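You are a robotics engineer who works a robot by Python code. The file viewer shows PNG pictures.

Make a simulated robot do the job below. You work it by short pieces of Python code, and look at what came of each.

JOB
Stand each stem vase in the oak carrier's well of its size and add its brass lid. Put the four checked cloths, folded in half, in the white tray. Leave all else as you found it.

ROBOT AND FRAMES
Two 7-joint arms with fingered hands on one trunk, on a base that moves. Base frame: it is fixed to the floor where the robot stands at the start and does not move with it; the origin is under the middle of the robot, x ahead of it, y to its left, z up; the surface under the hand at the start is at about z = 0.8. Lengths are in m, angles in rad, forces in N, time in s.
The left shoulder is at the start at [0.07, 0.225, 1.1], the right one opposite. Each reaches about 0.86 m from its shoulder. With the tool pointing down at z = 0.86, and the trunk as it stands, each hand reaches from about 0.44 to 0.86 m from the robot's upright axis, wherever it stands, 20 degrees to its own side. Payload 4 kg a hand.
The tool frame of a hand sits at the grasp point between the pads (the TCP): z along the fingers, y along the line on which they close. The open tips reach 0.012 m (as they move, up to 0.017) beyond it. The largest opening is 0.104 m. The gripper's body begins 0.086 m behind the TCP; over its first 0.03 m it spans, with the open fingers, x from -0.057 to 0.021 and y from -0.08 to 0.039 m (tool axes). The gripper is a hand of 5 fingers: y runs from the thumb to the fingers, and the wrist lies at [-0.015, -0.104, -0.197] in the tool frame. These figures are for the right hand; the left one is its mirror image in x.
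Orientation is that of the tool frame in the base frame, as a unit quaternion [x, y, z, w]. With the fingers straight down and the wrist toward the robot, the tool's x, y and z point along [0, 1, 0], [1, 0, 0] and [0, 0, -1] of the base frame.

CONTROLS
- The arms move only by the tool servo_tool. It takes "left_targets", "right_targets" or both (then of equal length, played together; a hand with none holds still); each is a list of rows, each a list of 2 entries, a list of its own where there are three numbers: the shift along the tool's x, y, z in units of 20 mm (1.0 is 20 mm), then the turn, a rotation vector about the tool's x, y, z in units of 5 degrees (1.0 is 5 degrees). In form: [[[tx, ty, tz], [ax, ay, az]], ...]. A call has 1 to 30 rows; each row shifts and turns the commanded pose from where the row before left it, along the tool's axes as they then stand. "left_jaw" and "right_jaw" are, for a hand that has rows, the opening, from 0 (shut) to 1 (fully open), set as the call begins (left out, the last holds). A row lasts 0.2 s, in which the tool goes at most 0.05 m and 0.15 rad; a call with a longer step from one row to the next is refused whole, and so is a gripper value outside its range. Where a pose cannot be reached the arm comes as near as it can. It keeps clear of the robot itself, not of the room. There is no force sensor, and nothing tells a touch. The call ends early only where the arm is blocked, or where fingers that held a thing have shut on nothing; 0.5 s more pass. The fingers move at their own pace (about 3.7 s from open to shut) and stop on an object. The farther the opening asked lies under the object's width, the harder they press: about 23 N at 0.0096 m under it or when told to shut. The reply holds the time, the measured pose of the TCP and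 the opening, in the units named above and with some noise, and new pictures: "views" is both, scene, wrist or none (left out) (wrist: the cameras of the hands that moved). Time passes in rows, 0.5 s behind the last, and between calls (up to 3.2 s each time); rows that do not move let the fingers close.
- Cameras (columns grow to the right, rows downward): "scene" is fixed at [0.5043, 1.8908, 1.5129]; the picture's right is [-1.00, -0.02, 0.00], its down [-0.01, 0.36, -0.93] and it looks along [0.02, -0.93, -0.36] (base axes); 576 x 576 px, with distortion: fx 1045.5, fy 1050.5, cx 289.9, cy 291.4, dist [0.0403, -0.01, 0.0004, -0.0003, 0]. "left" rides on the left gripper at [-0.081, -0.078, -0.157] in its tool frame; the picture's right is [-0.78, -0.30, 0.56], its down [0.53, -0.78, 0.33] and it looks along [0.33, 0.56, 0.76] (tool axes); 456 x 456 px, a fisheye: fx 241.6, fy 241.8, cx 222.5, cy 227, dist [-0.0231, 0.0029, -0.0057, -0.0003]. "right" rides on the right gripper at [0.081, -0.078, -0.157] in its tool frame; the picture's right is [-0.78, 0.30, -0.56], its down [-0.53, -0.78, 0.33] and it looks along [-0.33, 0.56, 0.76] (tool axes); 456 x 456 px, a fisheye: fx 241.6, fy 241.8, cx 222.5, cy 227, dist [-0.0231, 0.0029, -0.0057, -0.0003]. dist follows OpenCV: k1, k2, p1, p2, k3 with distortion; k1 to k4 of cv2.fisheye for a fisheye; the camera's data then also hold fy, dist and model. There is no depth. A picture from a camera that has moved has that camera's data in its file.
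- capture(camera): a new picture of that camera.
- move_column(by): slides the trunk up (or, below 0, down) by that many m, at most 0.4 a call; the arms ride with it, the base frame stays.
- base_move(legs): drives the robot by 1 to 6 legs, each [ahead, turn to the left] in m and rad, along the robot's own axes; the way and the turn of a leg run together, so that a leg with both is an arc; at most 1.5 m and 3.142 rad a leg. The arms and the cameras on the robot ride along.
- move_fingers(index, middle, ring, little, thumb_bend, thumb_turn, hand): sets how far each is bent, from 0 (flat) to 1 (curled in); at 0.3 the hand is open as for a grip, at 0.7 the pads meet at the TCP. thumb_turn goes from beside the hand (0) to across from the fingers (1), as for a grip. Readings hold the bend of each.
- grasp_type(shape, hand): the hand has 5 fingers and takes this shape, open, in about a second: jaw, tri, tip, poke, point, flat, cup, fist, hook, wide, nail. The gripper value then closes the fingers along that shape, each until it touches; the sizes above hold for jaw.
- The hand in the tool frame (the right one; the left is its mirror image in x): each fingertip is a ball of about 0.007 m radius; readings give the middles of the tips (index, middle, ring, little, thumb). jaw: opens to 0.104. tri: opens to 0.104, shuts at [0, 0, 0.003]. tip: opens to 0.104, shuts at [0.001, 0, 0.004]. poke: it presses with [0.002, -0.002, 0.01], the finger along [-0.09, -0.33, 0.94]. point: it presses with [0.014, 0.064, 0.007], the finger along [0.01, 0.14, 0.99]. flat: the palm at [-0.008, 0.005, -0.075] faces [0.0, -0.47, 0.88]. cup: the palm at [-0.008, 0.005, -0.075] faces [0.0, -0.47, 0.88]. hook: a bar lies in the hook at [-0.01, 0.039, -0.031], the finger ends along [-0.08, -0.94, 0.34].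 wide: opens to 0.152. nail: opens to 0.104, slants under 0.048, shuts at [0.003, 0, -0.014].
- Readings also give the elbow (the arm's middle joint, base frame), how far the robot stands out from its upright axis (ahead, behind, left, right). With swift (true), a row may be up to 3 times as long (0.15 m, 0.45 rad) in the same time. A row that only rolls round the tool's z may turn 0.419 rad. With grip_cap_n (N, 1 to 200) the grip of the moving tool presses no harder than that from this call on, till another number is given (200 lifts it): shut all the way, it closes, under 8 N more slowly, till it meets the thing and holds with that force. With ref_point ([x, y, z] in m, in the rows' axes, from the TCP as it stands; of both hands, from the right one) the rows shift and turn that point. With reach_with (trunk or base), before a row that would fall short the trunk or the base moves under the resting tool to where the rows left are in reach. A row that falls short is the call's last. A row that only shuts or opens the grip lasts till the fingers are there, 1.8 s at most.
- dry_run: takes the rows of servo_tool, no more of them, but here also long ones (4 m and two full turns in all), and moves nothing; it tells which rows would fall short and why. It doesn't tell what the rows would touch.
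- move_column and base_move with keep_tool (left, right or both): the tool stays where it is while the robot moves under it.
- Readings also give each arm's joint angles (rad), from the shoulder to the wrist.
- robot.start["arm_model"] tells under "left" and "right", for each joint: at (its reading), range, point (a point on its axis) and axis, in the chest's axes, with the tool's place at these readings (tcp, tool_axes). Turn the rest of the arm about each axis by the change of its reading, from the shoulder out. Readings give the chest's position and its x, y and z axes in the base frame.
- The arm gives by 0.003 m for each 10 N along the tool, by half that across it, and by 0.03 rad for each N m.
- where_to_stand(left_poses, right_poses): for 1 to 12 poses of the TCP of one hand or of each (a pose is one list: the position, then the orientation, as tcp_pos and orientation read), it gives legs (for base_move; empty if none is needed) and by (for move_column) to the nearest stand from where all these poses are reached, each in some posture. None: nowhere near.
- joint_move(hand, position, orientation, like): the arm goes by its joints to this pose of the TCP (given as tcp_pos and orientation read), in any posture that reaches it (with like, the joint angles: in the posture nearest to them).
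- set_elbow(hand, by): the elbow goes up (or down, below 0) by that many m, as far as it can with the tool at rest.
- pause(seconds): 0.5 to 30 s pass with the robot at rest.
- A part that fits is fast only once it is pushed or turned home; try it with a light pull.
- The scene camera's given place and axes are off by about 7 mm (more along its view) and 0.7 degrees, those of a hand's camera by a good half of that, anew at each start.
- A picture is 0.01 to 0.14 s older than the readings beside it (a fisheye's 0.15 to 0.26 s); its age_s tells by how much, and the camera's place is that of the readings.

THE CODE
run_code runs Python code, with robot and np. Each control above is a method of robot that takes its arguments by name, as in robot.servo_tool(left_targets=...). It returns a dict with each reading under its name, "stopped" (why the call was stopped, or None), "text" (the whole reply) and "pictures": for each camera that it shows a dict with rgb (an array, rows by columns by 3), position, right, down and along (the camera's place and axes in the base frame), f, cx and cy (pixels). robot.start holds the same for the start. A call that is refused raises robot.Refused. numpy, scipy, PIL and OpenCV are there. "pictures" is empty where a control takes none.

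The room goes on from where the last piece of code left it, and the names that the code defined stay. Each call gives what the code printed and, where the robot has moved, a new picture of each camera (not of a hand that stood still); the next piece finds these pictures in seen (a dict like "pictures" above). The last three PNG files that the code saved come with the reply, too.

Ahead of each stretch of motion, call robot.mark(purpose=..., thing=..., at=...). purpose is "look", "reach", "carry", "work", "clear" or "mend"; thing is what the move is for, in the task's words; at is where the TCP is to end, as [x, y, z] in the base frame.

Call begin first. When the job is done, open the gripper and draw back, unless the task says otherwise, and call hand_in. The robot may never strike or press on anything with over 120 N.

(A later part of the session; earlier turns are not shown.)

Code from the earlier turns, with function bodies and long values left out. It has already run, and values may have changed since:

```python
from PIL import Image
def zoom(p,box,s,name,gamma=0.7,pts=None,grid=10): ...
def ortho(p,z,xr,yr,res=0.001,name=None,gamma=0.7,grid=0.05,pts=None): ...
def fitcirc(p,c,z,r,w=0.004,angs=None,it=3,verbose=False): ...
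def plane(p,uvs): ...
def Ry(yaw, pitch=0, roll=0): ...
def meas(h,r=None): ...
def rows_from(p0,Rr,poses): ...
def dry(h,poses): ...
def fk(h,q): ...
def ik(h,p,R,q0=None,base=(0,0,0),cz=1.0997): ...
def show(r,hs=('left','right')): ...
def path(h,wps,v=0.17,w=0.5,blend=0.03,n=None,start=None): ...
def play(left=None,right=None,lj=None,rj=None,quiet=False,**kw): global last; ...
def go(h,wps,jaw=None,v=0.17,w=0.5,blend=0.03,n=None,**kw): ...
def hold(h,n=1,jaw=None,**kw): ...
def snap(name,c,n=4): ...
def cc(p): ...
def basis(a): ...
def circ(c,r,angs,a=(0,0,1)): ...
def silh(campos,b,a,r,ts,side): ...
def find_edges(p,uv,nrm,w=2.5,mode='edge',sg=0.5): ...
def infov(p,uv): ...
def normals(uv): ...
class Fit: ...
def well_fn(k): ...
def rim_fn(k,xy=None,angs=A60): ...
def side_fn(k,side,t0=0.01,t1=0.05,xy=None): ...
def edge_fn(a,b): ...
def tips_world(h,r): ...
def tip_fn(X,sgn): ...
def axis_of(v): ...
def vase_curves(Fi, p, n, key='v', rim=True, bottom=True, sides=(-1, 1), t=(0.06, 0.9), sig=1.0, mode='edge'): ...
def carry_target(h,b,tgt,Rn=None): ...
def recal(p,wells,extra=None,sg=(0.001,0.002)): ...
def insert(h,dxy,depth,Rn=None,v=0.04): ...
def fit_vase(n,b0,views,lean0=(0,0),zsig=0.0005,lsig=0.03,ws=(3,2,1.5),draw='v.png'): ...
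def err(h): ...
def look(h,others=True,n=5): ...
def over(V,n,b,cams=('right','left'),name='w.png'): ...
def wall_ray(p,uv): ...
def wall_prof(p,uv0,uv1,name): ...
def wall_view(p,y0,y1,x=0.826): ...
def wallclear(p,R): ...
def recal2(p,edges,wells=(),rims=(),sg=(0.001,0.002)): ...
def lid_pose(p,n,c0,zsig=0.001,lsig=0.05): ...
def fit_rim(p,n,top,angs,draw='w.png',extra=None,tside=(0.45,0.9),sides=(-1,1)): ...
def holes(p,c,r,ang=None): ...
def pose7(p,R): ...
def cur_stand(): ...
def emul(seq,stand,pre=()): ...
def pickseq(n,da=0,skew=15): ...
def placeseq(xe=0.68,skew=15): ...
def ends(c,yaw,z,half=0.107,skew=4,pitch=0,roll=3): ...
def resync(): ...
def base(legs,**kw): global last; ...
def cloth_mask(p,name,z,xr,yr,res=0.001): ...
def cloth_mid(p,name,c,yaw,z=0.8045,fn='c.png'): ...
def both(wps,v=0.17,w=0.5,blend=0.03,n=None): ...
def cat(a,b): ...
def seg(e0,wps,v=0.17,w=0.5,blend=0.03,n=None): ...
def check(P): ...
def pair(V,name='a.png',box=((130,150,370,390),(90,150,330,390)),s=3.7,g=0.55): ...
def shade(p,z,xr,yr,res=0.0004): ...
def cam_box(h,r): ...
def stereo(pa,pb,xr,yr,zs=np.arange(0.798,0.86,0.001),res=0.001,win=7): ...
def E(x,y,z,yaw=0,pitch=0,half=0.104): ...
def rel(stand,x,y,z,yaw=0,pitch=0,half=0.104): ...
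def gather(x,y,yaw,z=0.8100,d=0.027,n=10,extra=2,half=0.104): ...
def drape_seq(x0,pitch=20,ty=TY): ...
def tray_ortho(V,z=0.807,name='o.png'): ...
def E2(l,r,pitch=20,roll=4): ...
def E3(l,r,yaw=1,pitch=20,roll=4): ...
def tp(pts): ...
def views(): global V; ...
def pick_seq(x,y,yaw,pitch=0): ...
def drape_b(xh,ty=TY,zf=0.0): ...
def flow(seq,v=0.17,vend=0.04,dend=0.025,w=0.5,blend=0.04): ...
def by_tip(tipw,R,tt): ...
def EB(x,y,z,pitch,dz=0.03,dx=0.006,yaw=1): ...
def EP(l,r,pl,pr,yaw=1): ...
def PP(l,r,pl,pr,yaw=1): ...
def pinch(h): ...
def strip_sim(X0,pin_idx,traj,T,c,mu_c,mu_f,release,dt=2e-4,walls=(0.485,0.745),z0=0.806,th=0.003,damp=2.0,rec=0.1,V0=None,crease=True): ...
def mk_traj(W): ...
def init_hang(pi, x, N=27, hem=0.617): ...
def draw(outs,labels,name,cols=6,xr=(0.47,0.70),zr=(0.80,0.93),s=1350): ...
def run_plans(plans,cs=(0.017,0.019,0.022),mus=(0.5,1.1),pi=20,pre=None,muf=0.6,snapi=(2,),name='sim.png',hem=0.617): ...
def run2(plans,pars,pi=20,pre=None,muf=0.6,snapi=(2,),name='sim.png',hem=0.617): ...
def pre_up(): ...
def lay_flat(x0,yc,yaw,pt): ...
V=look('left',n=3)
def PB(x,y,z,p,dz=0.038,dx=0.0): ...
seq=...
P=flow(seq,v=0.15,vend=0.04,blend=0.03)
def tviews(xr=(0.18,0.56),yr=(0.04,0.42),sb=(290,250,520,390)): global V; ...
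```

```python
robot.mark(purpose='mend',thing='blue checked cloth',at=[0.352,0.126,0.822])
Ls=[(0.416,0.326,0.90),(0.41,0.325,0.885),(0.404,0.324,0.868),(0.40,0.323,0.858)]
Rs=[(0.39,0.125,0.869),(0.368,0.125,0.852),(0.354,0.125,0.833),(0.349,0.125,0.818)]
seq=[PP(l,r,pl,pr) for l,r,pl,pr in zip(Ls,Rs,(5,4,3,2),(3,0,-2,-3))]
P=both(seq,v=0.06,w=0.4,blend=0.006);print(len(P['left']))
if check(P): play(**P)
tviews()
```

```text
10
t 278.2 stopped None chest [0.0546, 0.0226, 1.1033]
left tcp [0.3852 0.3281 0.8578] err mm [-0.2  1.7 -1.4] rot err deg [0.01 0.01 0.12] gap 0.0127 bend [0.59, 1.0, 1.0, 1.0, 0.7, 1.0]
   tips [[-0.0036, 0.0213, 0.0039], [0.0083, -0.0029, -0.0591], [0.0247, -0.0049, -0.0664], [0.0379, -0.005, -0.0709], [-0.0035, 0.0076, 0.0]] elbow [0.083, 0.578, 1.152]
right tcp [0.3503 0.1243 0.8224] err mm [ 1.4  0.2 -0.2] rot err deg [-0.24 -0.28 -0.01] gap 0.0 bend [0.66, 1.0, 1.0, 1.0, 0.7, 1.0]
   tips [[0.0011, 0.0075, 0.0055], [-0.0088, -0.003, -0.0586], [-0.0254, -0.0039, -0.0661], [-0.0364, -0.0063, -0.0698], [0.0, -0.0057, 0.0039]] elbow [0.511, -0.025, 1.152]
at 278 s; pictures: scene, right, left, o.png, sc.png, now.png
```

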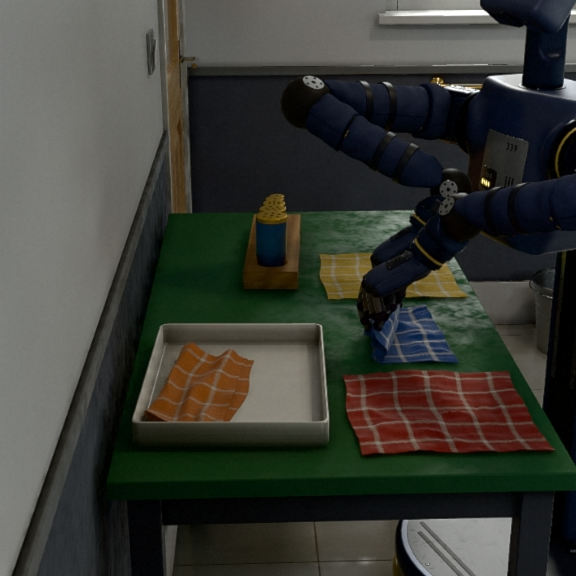

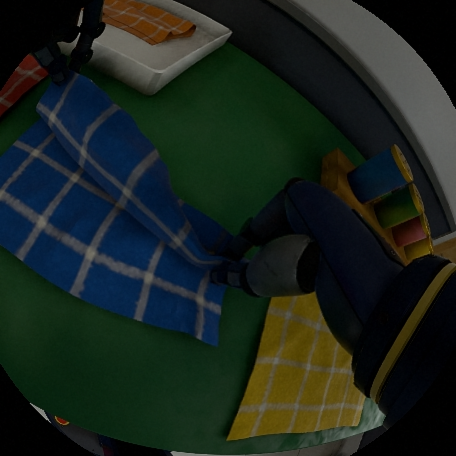

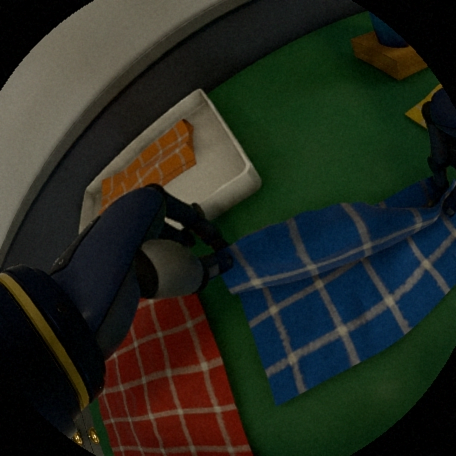

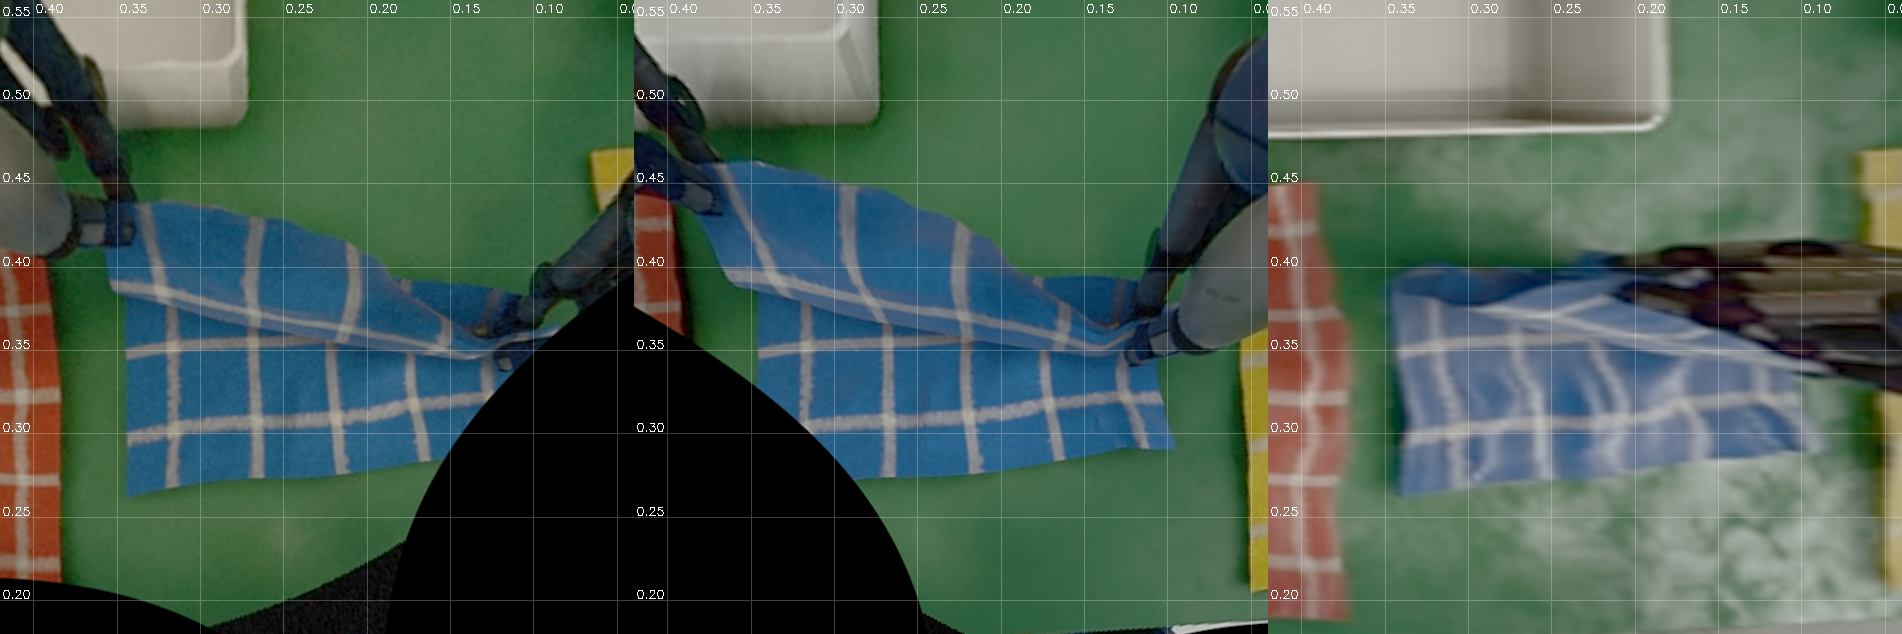

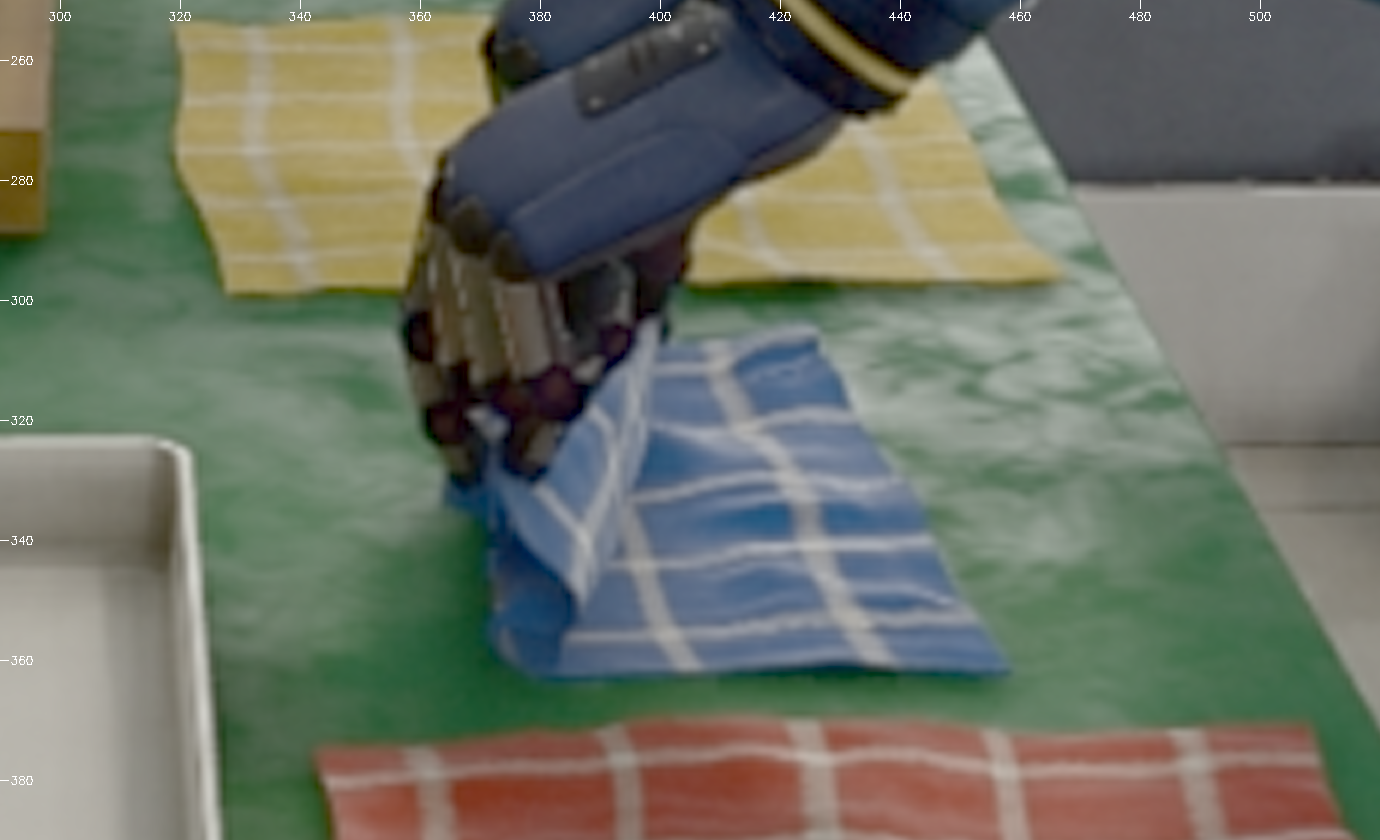

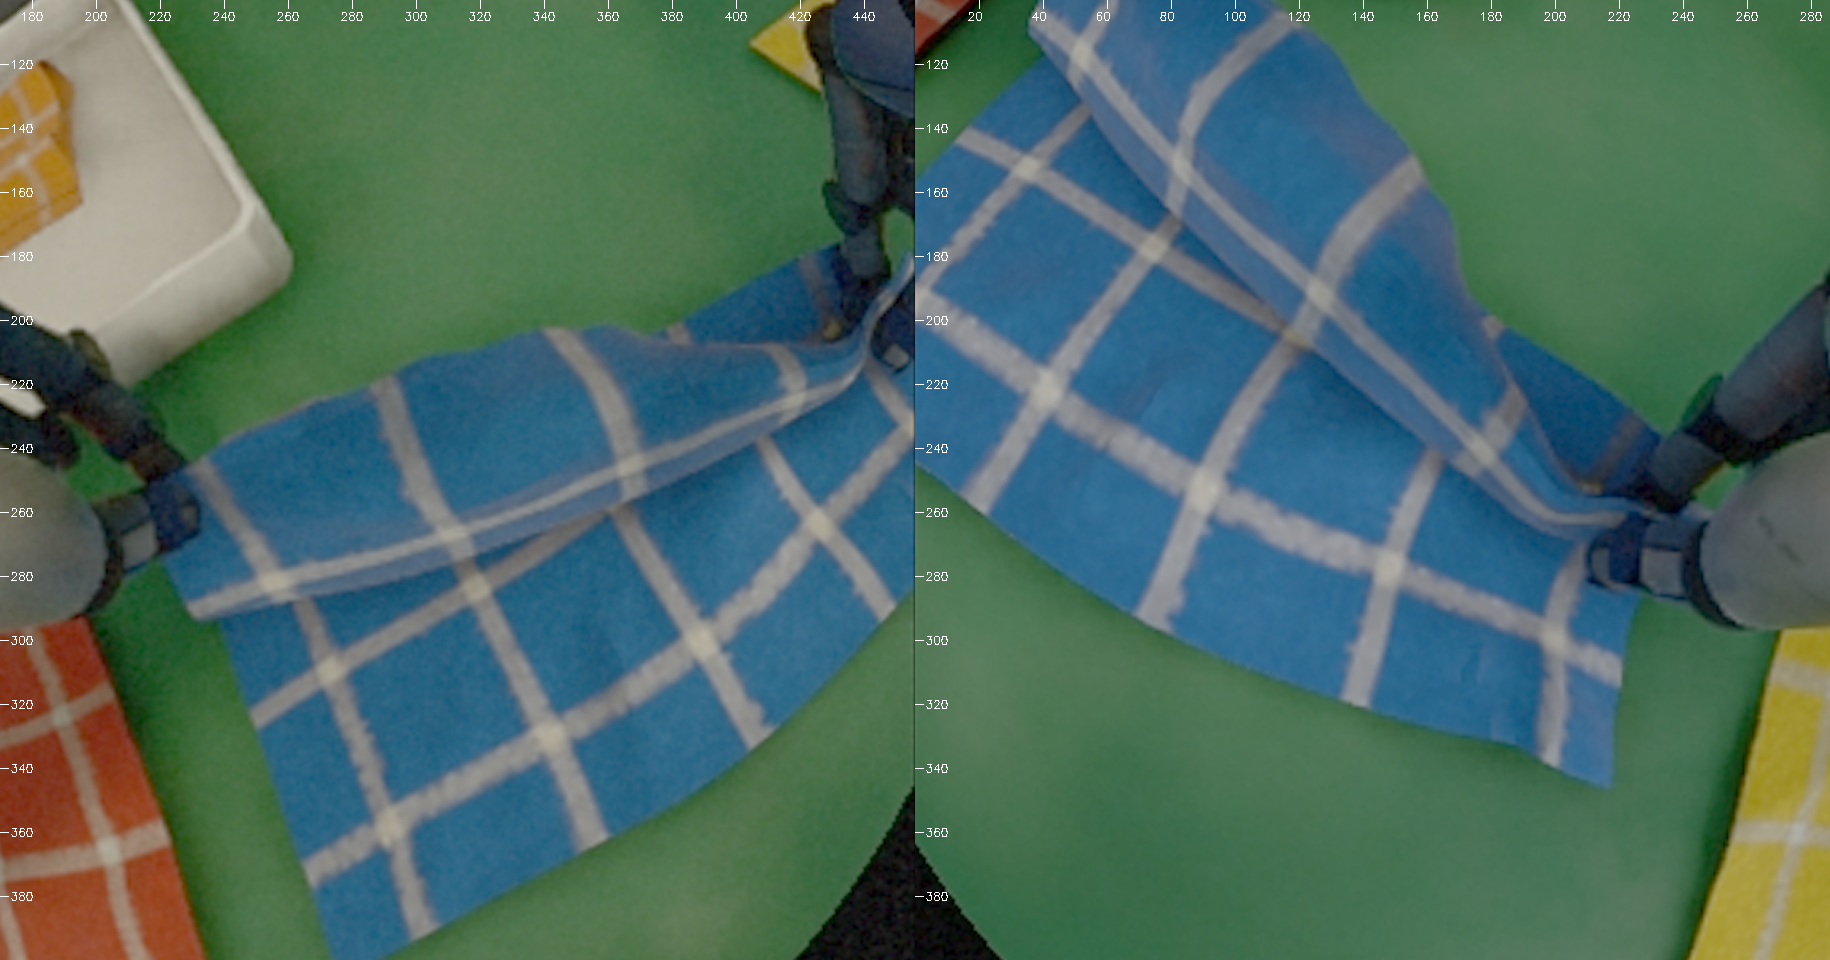

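```python
Ls=[(0.425,0.323,0.855),(0.45,0.323,0.852)]
Rs=[(0.385,0.125,0.815),(0.43,0.125,0.8125)]
seq=[PP(l,r,pl,pr) for l,r,pl,pr in zip(Ls,Rs,(4,6),(3,8))]
P=both(seq,v=0.05,w=0.4,blend=0.01);print(len(P['left']))
if check(P): play(**P)
tviews()
```

```text
10
t 280.5 stopped None chest [0.0538, 0.0227, 1.1042]
left tcp [0.4346 0.328  0.8512] err mm [-0.8  1.6 -1. ] rot err deg [-0.11  0.2   0.01] gap 0.0127 bend [0.59, 1.0, 1.0, 1.0, 0.7, 1.0]
   tips [[-0.0036, 0.0213, 0.0039], [0.0083, -0.0029, -0.0591], [0.0247, -0.0049, -0.0664], [0.0379, -0.005, -0.0709], [-0.0035, 0.0076, 0.0]] elbow [0.117, 0.572, 1.144]
right tcp [0.429  0.1239 0.8172] err mm [ 0.5 -0.2  0.2] rot err deg [-0.12  0.24  0.35] gap 0.0 bend [0.66, 1.0, 1.0, 1.0, 0.7, 1.0]
   tips [[0.0011, 0.0075, 0.0055], [-0.0088, -0.003, -0.0586], [-0.0254, -0.0039, -0.0661], [-0.0364, -0.0063, -0.0698], [-0.0006, -0.007, 0.0036]] elbow [0.528, -0.066, 1.137]
at 281 s; pictures: scene, right, left, o.png, sc.png, now.png
```

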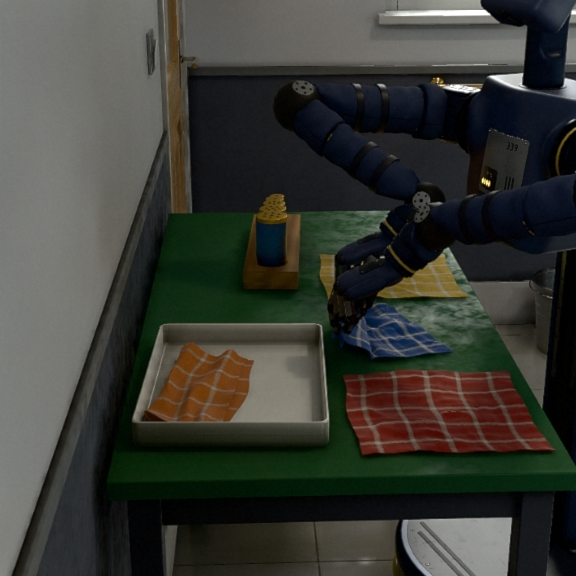

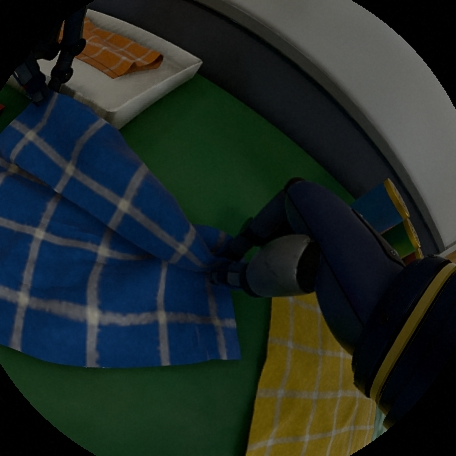

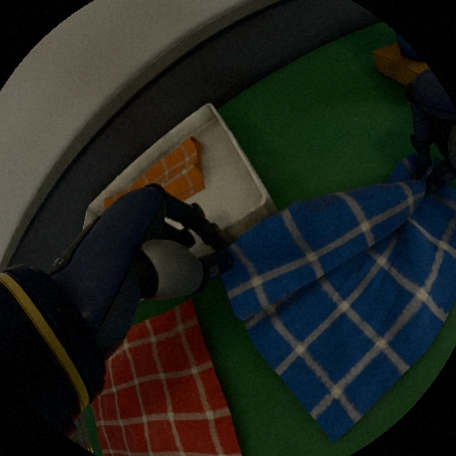

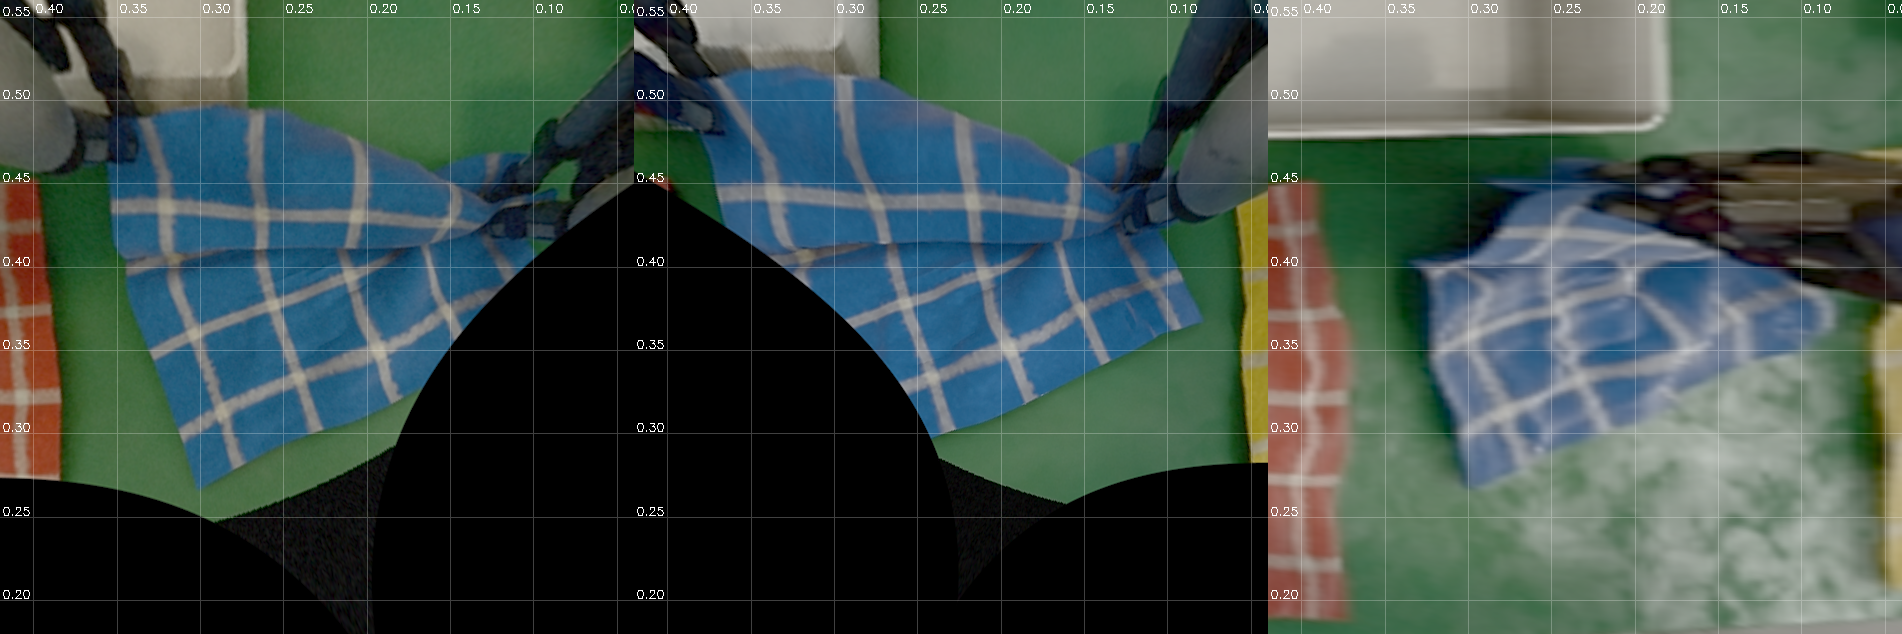

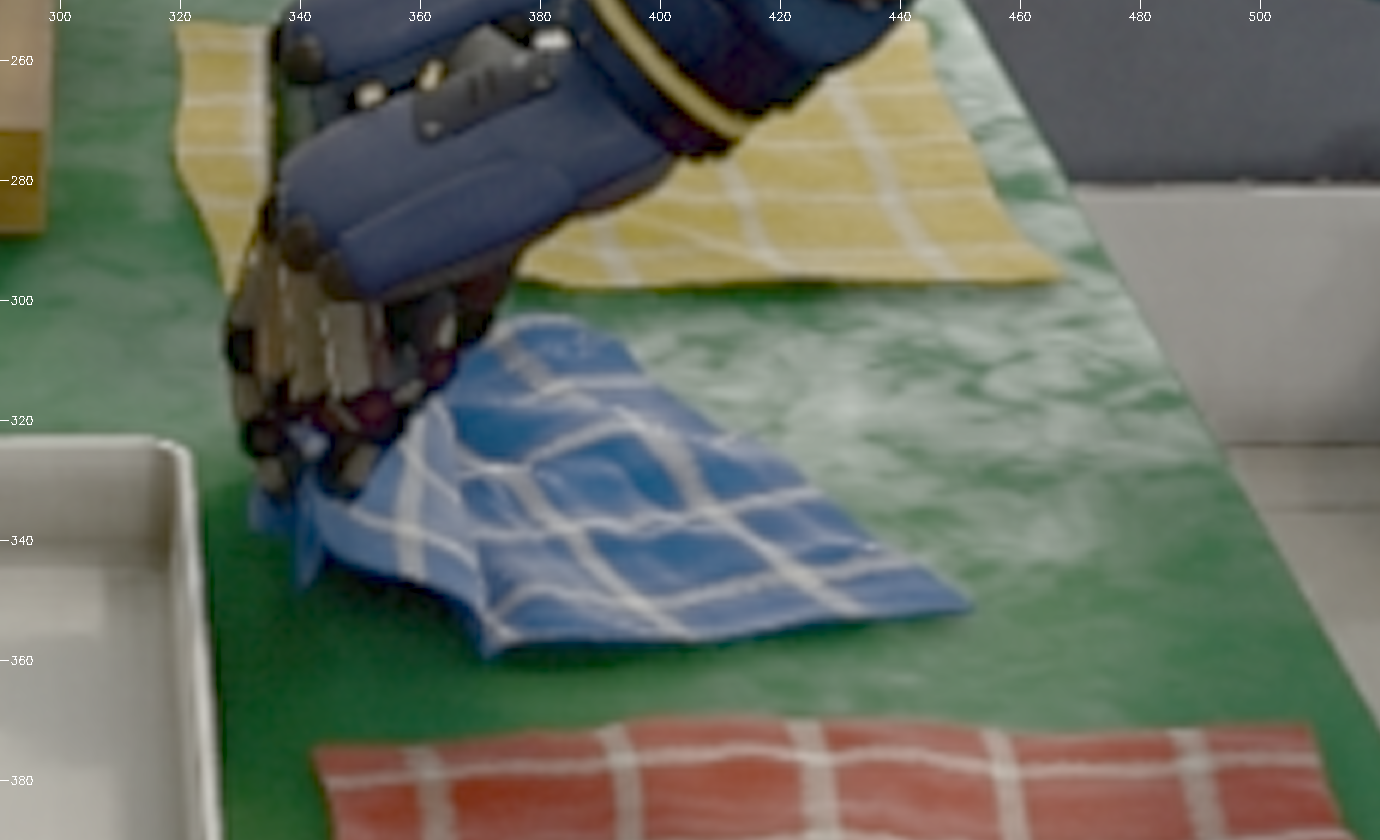

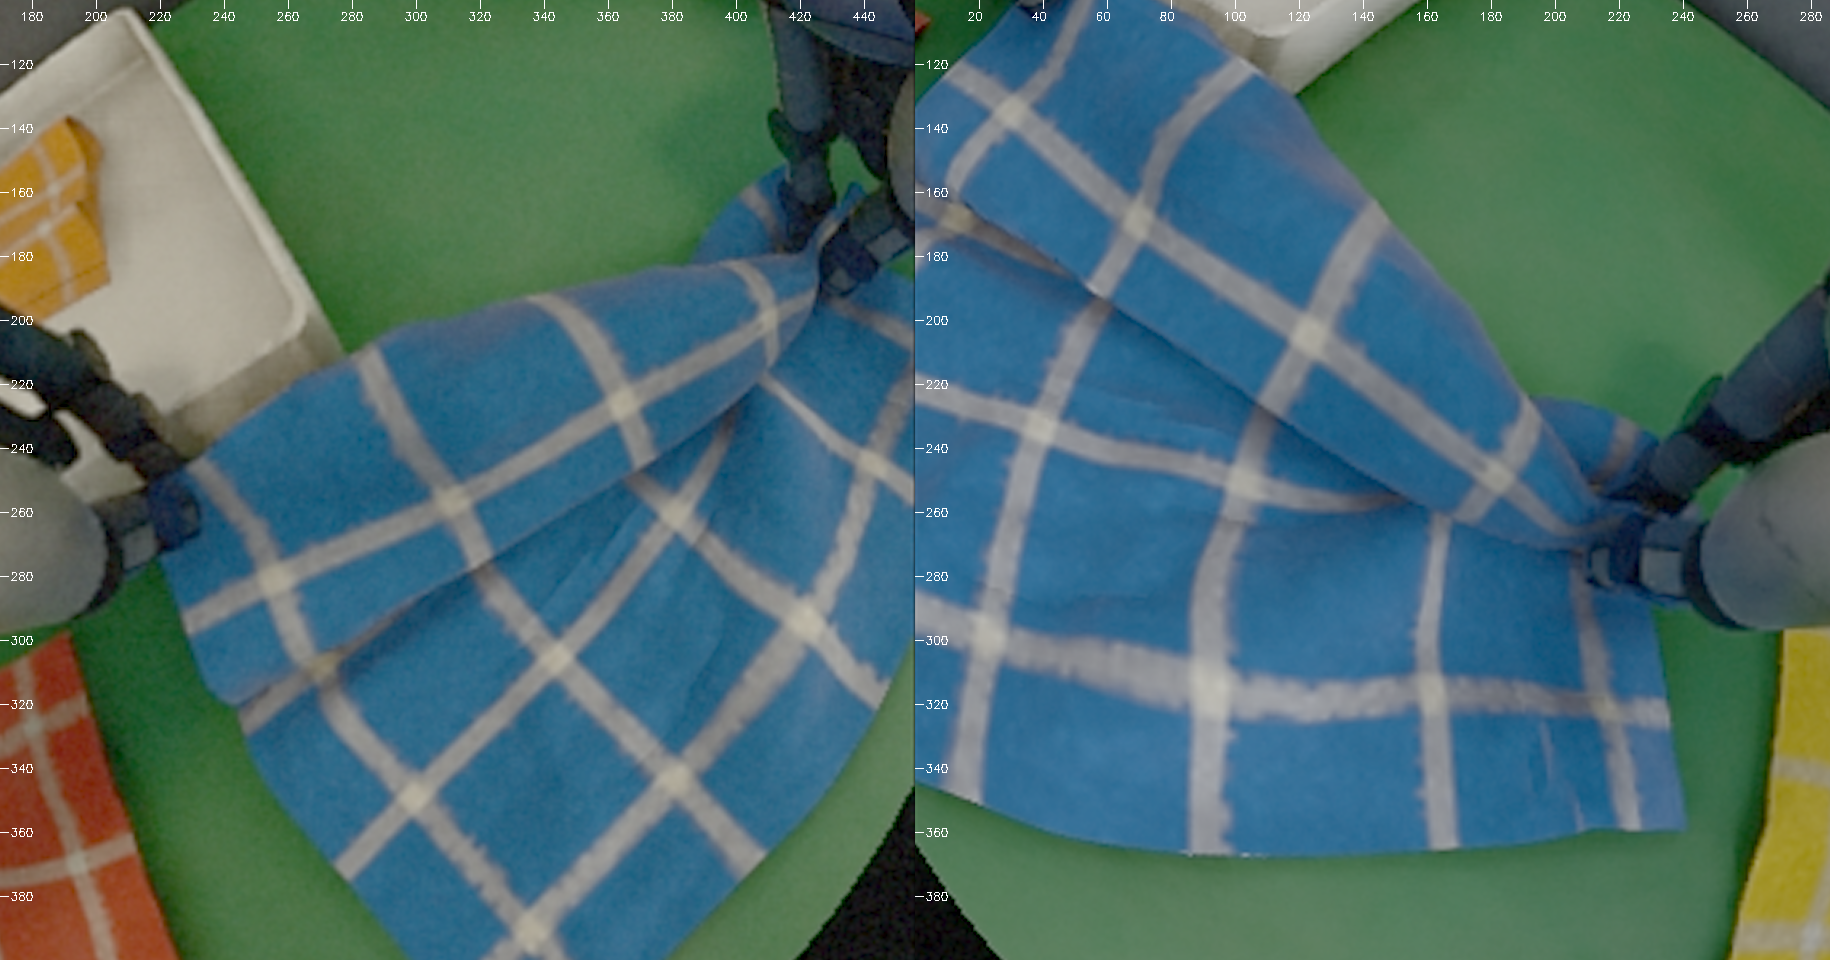

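```python
import inspect
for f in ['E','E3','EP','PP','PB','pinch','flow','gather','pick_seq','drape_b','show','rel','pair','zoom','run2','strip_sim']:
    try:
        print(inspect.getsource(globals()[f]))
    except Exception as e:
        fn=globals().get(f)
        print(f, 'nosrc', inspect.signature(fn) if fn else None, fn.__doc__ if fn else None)
tviews()
```

```text
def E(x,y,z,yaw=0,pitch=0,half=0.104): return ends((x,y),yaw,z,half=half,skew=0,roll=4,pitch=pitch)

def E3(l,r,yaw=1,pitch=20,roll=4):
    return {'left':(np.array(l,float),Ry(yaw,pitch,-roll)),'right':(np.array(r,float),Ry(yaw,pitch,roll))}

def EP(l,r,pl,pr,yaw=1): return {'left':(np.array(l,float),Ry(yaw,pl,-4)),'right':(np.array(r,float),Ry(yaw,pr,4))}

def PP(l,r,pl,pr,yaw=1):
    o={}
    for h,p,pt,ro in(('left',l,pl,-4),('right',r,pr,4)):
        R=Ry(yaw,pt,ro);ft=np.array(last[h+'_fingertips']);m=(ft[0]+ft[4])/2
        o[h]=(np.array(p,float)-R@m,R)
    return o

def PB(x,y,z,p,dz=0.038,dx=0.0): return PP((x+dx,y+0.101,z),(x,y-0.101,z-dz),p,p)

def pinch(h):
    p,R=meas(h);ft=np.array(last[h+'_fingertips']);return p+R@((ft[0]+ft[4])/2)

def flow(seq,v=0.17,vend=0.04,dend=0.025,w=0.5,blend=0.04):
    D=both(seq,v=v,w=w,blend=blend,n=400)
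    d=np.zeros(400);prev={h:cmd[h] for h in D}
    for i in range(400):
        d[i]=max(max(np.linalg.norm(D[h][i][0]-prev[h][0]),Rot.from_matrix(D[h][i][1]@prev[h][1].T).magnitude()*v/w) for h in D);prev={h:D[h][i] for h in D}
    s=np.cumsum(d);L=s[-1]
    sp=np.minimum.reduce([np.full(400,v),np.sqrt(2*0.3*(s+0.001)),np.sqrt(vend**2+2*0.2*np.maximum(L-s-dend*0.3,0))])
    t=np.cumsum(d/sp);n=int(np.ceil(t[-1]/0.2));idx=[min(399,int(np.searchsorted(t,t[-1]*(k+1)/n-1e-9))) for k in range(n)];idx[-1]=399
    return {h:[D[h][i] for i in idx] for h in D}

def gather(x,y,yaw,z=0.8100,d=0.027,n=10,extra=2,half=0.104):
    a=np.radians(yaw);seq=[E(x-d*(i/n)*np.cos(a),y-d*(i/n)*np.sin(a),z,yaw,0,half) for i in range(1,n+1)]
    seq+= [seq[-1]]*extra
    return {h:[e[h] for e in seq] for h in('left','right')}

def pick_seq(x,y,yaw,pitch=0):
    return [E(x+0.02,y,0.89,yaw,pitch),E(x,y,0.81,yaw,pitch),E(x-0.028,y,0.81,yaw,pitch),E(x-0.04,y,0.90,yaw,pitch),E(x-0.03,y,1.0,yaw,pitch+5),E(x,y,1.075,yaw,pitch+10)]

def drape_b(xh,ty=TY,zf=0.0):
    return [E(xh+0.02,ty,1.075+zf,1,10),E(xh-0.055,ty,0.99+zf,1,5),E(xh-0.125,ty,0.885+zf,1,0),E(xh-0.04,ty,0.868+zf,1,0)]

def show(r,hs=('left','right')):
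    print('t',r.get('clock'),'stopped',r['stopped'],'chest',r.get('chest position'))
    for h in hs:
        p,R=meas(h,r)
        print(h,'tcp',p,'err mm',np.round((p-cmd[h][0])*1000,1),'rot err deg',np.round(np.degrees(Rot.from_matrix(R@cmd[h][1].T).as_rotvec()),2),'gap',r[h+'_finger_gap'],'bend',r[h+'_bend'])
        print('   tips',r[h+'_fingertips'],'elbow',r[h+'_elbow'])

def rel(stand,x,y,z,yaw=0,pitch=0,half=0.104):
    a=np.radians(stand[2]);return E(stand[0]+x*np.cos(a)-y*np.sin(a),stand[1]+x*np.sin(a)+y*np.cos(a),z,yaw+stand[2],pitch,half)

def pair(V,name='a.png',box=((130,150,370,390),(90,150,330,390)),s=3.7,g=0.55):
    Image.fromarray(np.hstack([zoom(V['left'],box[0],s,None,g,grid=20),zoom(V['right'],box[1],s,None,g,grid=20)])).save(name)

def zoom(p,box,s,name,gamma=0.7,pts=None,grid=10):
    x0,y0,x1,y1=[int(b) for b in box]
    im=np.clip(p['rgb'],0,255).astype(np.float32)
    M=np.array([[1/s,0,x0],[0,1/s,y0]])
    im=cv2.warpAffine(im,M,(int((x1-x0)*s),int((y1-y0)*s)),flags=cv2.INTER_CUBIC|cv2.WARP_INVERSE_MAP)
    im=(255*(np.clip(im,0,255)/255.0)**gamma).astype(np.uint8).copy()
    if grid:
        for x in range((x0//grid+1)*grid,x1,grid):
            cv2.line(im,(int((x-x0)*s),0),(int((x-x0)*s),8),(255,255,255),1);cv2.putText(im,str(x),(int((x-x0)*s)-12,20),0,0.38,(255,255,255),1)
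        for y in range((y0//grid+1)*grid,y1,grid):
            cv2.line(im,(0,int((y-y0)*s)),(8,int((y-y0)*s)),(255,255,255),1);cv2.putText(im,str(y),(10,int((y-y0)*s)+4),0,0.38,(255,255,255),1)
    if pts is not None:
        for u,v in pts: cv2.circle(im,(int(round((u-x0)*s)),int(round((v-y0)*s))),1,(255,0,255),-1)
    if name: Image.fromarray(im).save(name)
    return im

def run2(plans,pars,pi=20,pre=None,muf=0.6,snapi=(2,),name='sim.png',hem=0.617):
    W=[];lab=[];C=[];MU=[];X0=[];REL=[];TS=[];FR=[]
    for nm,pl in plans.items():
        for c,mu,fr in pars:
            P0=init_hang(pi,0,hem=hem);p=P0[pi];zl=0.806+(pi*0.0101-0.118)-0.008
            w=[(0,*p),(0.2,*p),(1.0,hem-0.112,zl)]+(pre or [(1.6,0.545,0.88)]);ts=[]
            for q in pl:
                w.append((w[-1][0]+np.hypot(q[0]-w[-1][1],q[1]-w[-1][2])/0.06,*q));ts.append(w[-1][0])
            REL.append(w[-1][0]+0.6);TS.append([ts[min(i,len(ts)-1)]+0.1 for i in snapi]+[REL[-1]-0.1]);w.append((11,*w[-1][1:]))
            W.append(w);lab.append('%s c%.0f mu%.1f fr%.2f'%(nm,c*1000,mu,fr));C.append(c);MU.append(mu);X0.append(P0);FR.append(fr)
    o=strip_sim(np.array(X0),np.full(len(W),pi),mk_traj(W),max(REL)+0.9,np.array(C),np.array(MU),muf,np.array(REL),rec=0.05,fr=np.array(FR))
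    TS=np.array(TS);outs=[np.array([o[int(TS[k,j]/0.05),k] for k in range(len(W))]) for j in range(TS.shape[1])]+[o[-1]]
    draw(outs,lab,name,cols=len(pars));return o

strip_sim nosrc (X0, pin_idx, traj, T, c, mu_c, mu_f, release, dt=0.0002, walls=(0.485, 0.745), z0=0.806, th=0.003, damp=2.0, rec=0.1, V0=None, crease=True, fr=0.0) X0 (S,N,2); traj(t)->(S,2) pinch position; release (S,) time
at 281 s; pictures: o.png, sc.png, now.png
```

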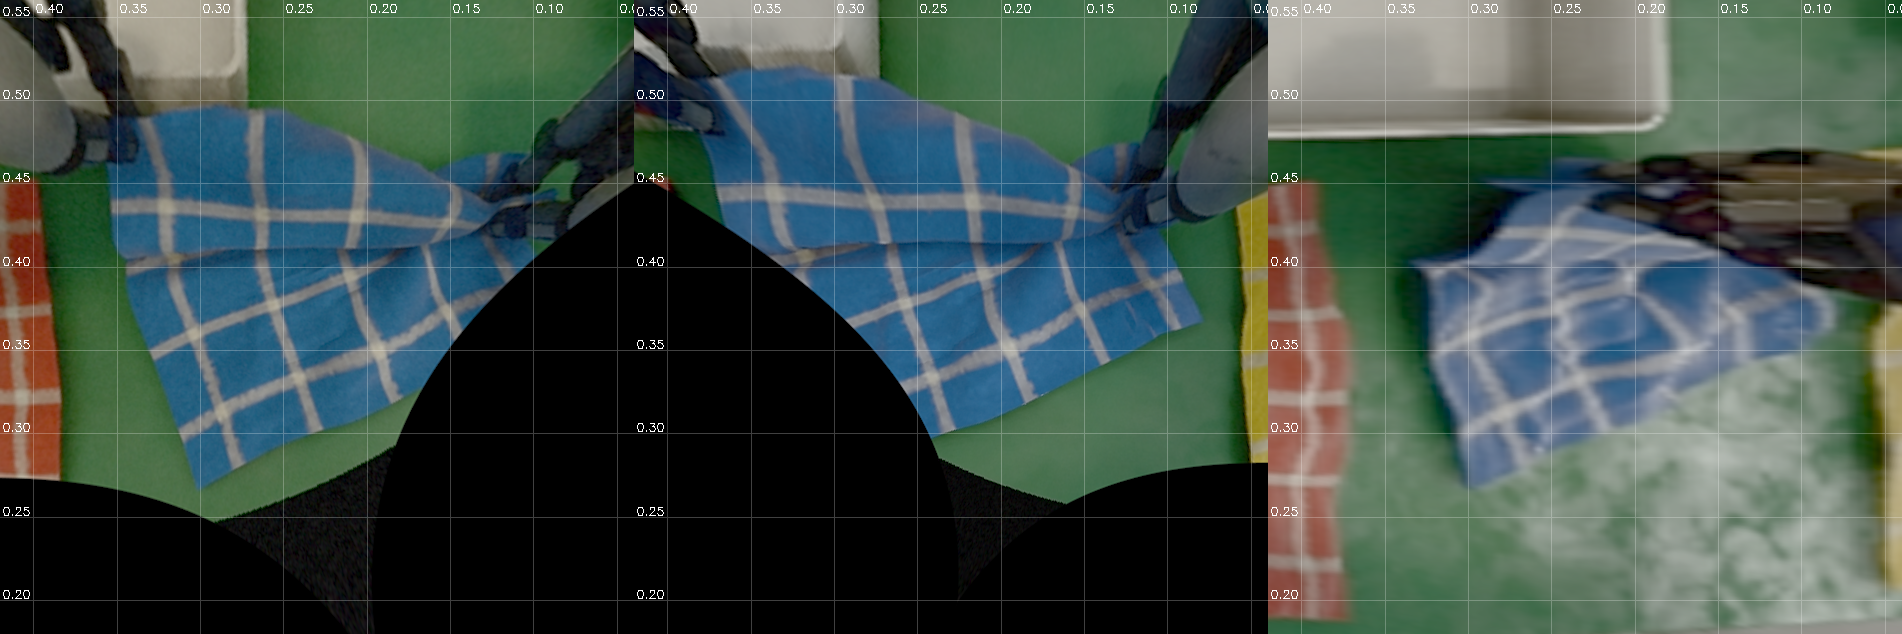

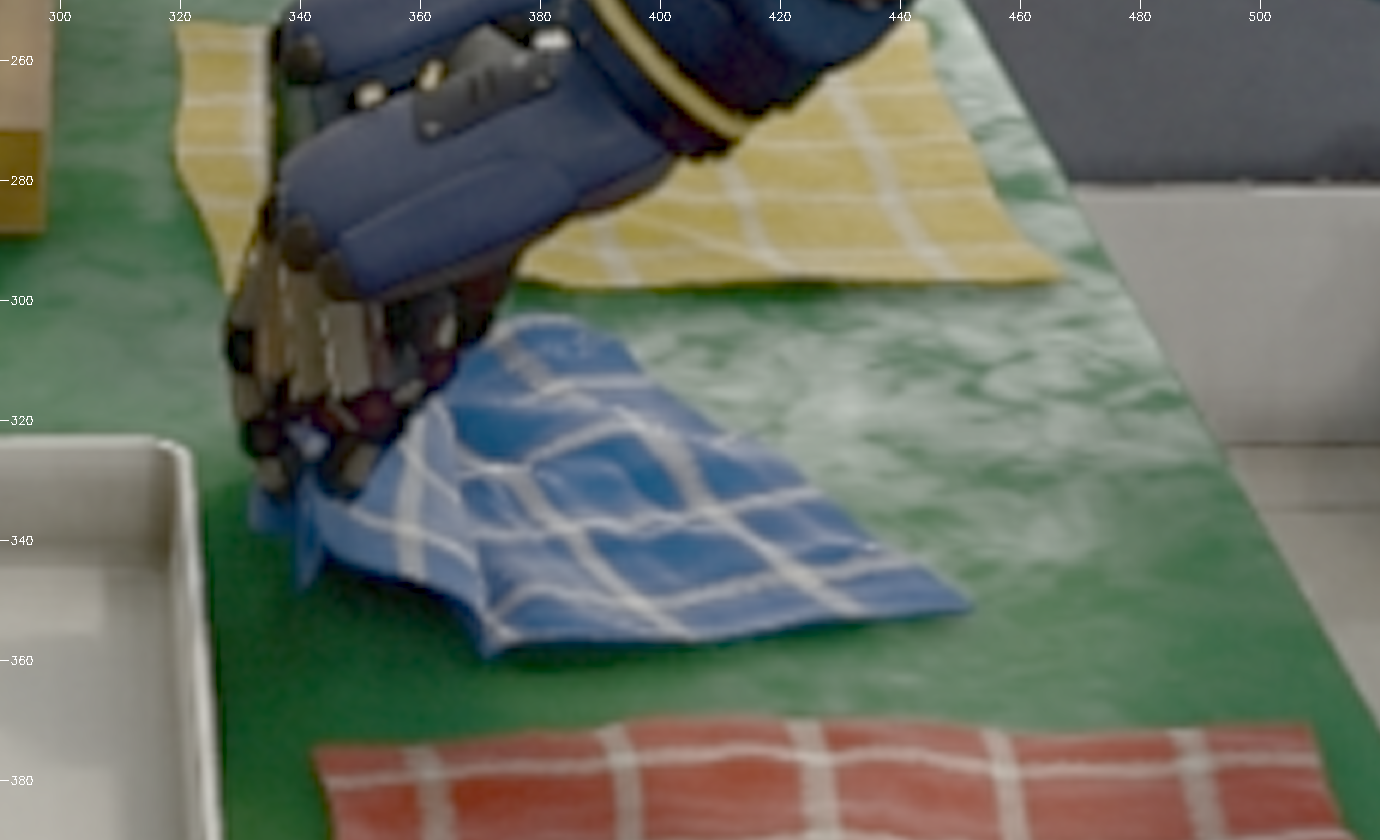

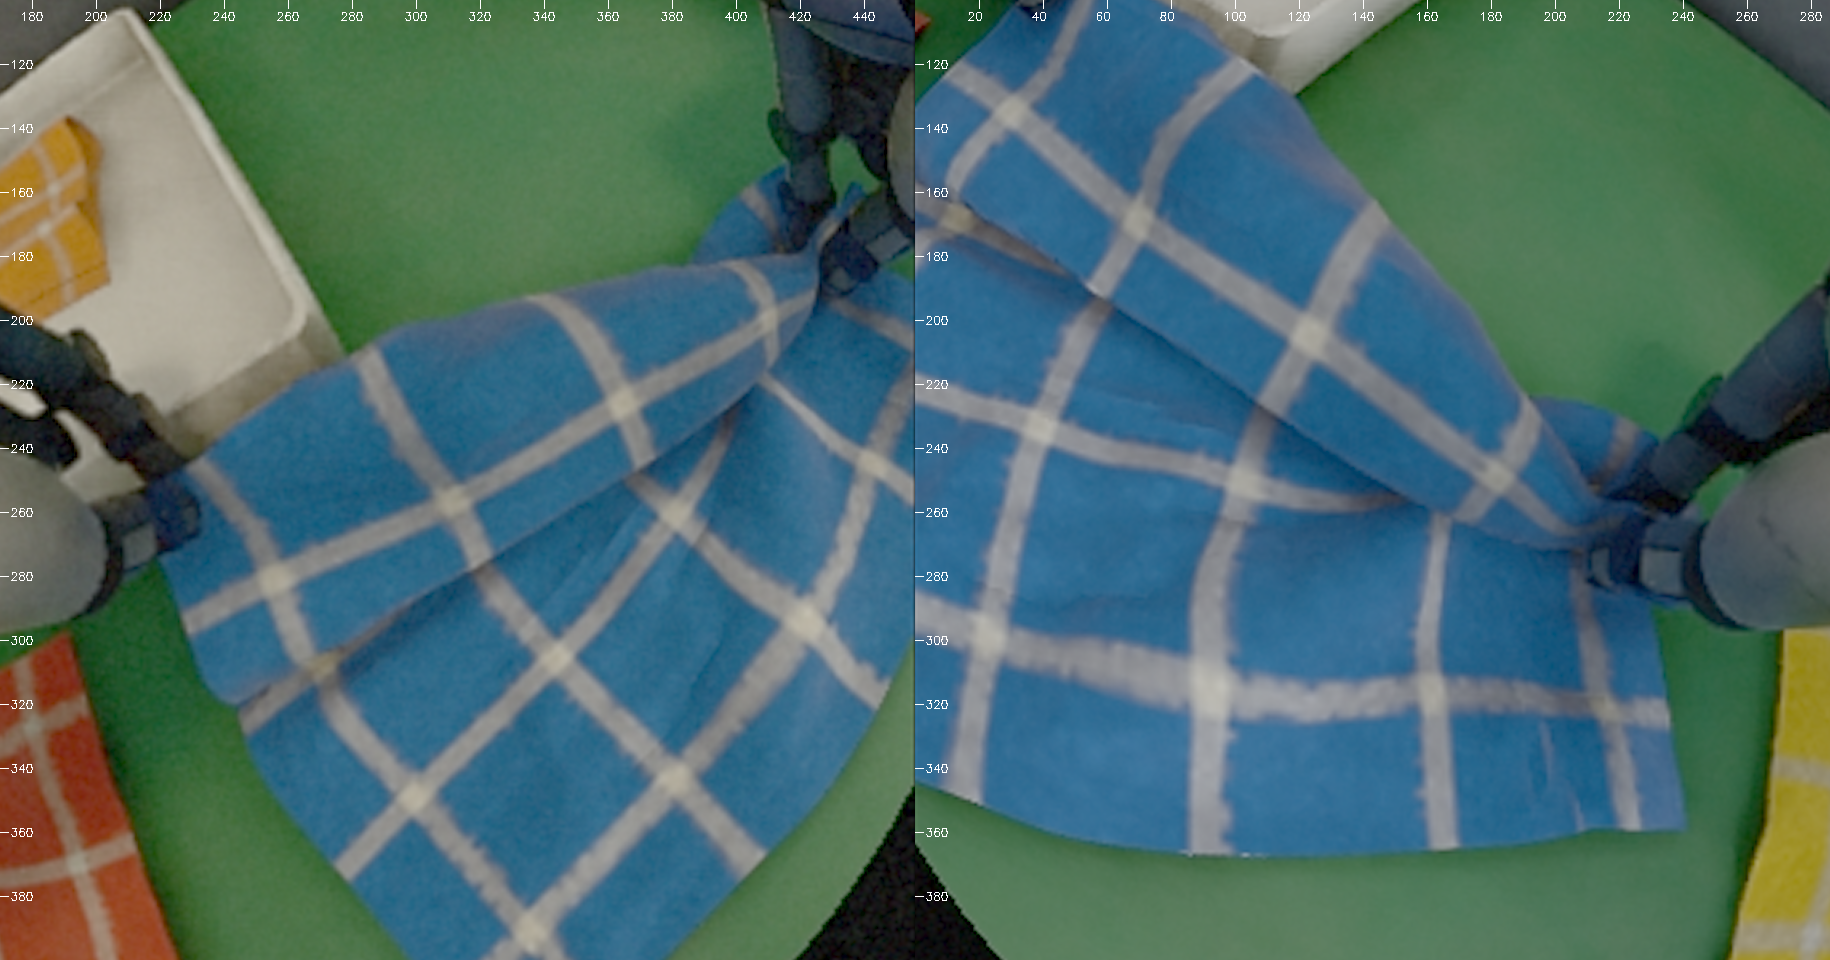

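```python
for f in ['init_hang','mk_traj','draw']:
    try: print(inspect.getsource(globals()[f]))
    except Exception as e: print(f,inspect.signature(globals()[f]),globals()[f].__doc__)
for k in ['pars','plans','N','NN','TY','C','MU','FR']:
    if k in globals(): print(k,globals()[k])
print(pinch('left'),pinch('right'))
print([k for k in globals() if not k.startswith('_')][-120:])
```

```text
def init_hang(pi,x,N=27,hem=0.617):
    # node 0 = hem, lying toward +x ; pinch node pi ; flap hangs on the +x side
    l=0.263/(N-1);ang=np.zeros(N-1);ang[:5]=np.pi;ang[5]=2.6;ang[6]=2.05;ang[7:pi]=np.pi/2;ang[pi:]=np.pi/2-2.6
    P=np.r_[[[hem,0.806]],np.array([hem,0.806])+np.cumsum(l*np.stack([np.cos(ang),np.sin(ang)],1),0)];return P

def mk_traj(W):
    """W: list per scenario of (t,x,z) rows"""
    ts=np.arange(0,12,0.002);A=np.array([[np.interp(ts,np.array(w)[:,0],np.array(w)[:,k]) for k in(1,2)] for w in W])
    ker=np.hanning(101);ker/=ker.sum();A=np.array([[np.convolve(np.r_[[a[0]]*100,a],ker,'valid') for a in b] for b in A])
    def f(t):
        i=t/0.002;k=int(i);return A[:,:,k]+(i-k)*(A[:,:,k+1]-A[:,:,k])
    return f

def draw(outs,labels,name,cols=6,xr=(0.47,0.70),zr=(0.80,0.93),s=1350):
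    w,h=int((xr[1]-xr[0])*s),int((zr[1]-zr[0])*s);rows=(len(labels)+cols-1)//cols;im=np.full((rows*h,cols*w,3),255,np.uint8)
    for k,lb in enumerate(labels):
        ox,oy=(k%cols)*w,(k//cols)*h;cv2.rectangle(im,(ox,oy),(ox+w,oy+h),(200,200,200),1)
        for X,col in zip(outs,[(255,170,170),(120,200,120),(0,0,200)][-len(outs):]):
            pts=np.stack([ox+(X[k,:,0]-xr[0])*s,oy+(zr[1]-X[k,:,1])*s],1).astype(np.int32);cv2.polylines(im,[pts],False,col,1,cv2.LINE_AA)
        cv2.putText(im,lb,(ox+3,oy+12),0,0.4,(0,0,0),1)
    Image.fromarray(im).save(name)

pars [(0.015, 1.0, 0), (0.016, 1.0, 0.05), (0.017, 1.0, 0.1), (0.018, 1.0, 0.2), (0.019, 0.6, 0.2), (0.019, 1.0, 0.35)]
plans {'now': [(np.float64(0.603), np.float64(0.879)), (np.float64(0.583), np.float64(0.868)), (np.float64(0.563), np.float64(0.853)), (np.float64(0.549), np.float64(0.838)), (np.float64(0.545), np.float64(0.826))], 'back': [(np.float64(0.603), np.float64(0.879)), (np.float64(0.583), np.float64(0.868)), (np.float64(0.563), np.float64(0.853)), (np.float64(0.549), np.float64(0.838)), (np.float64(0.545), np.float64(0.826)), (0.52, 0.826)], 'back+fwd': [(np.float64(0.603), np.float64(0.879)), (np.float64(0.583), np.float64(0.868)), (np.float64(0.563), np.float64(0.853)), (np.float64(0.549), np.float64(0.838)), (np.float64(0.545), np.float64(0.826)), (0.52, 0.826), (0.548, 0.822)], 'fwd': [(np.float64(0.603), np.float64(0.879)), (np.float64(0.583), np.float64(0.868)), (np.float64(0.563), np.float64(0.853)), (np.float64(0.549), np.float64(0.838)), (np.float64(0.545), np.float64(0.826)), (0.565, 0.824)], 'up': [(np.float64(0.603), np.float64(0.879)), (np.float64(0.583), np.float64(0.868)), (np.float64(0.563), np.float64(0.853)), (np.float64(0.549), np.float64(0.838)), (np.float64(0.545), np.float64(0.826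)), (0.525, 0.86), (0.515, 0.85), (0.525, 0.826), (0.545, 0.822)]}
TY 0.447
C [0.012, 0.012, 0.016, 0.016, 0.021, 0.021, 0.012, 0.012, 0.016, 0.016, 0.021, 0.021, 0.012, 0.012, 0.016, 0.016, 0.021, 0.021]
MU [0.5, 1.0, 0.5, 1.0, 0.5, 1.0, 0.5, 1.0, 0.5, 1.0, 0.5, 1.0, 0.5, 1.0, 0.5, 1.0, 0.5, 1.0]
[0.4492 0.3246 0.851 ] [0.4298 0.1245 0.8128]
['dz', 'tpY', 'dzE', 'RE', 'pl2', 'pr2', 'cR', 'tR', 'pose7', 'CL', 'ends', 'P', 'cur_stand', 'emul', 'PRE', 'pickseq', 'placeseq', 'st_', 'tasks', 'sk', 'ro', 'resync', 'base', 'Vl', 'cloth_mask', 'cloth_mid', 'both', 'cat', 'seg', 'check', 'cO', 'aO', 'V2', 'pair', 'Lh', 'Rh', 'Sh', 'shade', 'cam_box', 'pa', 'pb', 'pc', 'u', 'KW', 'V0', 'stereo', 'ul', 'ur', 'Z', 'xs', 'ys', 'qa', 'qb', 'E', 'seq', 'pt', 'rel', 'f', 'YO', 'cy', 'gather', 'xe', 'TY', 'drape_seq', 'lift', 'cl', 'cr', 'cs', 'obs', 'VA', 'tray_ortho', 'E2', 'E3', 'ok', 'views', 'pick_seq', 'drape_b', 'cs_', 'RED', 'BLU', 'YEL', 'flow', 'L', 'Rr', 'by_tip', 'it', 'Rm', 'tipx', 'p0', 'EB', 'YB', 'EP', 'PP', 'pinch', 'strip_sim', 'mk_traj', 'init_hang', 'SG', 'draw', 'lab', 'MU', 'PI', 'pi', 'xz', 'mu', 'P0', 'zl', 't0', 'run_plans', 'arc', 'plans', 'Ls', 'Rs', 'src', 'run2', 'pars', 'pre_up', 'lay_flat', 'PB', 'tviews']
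at 281 s; pictures: none, as the robot has not moved
```

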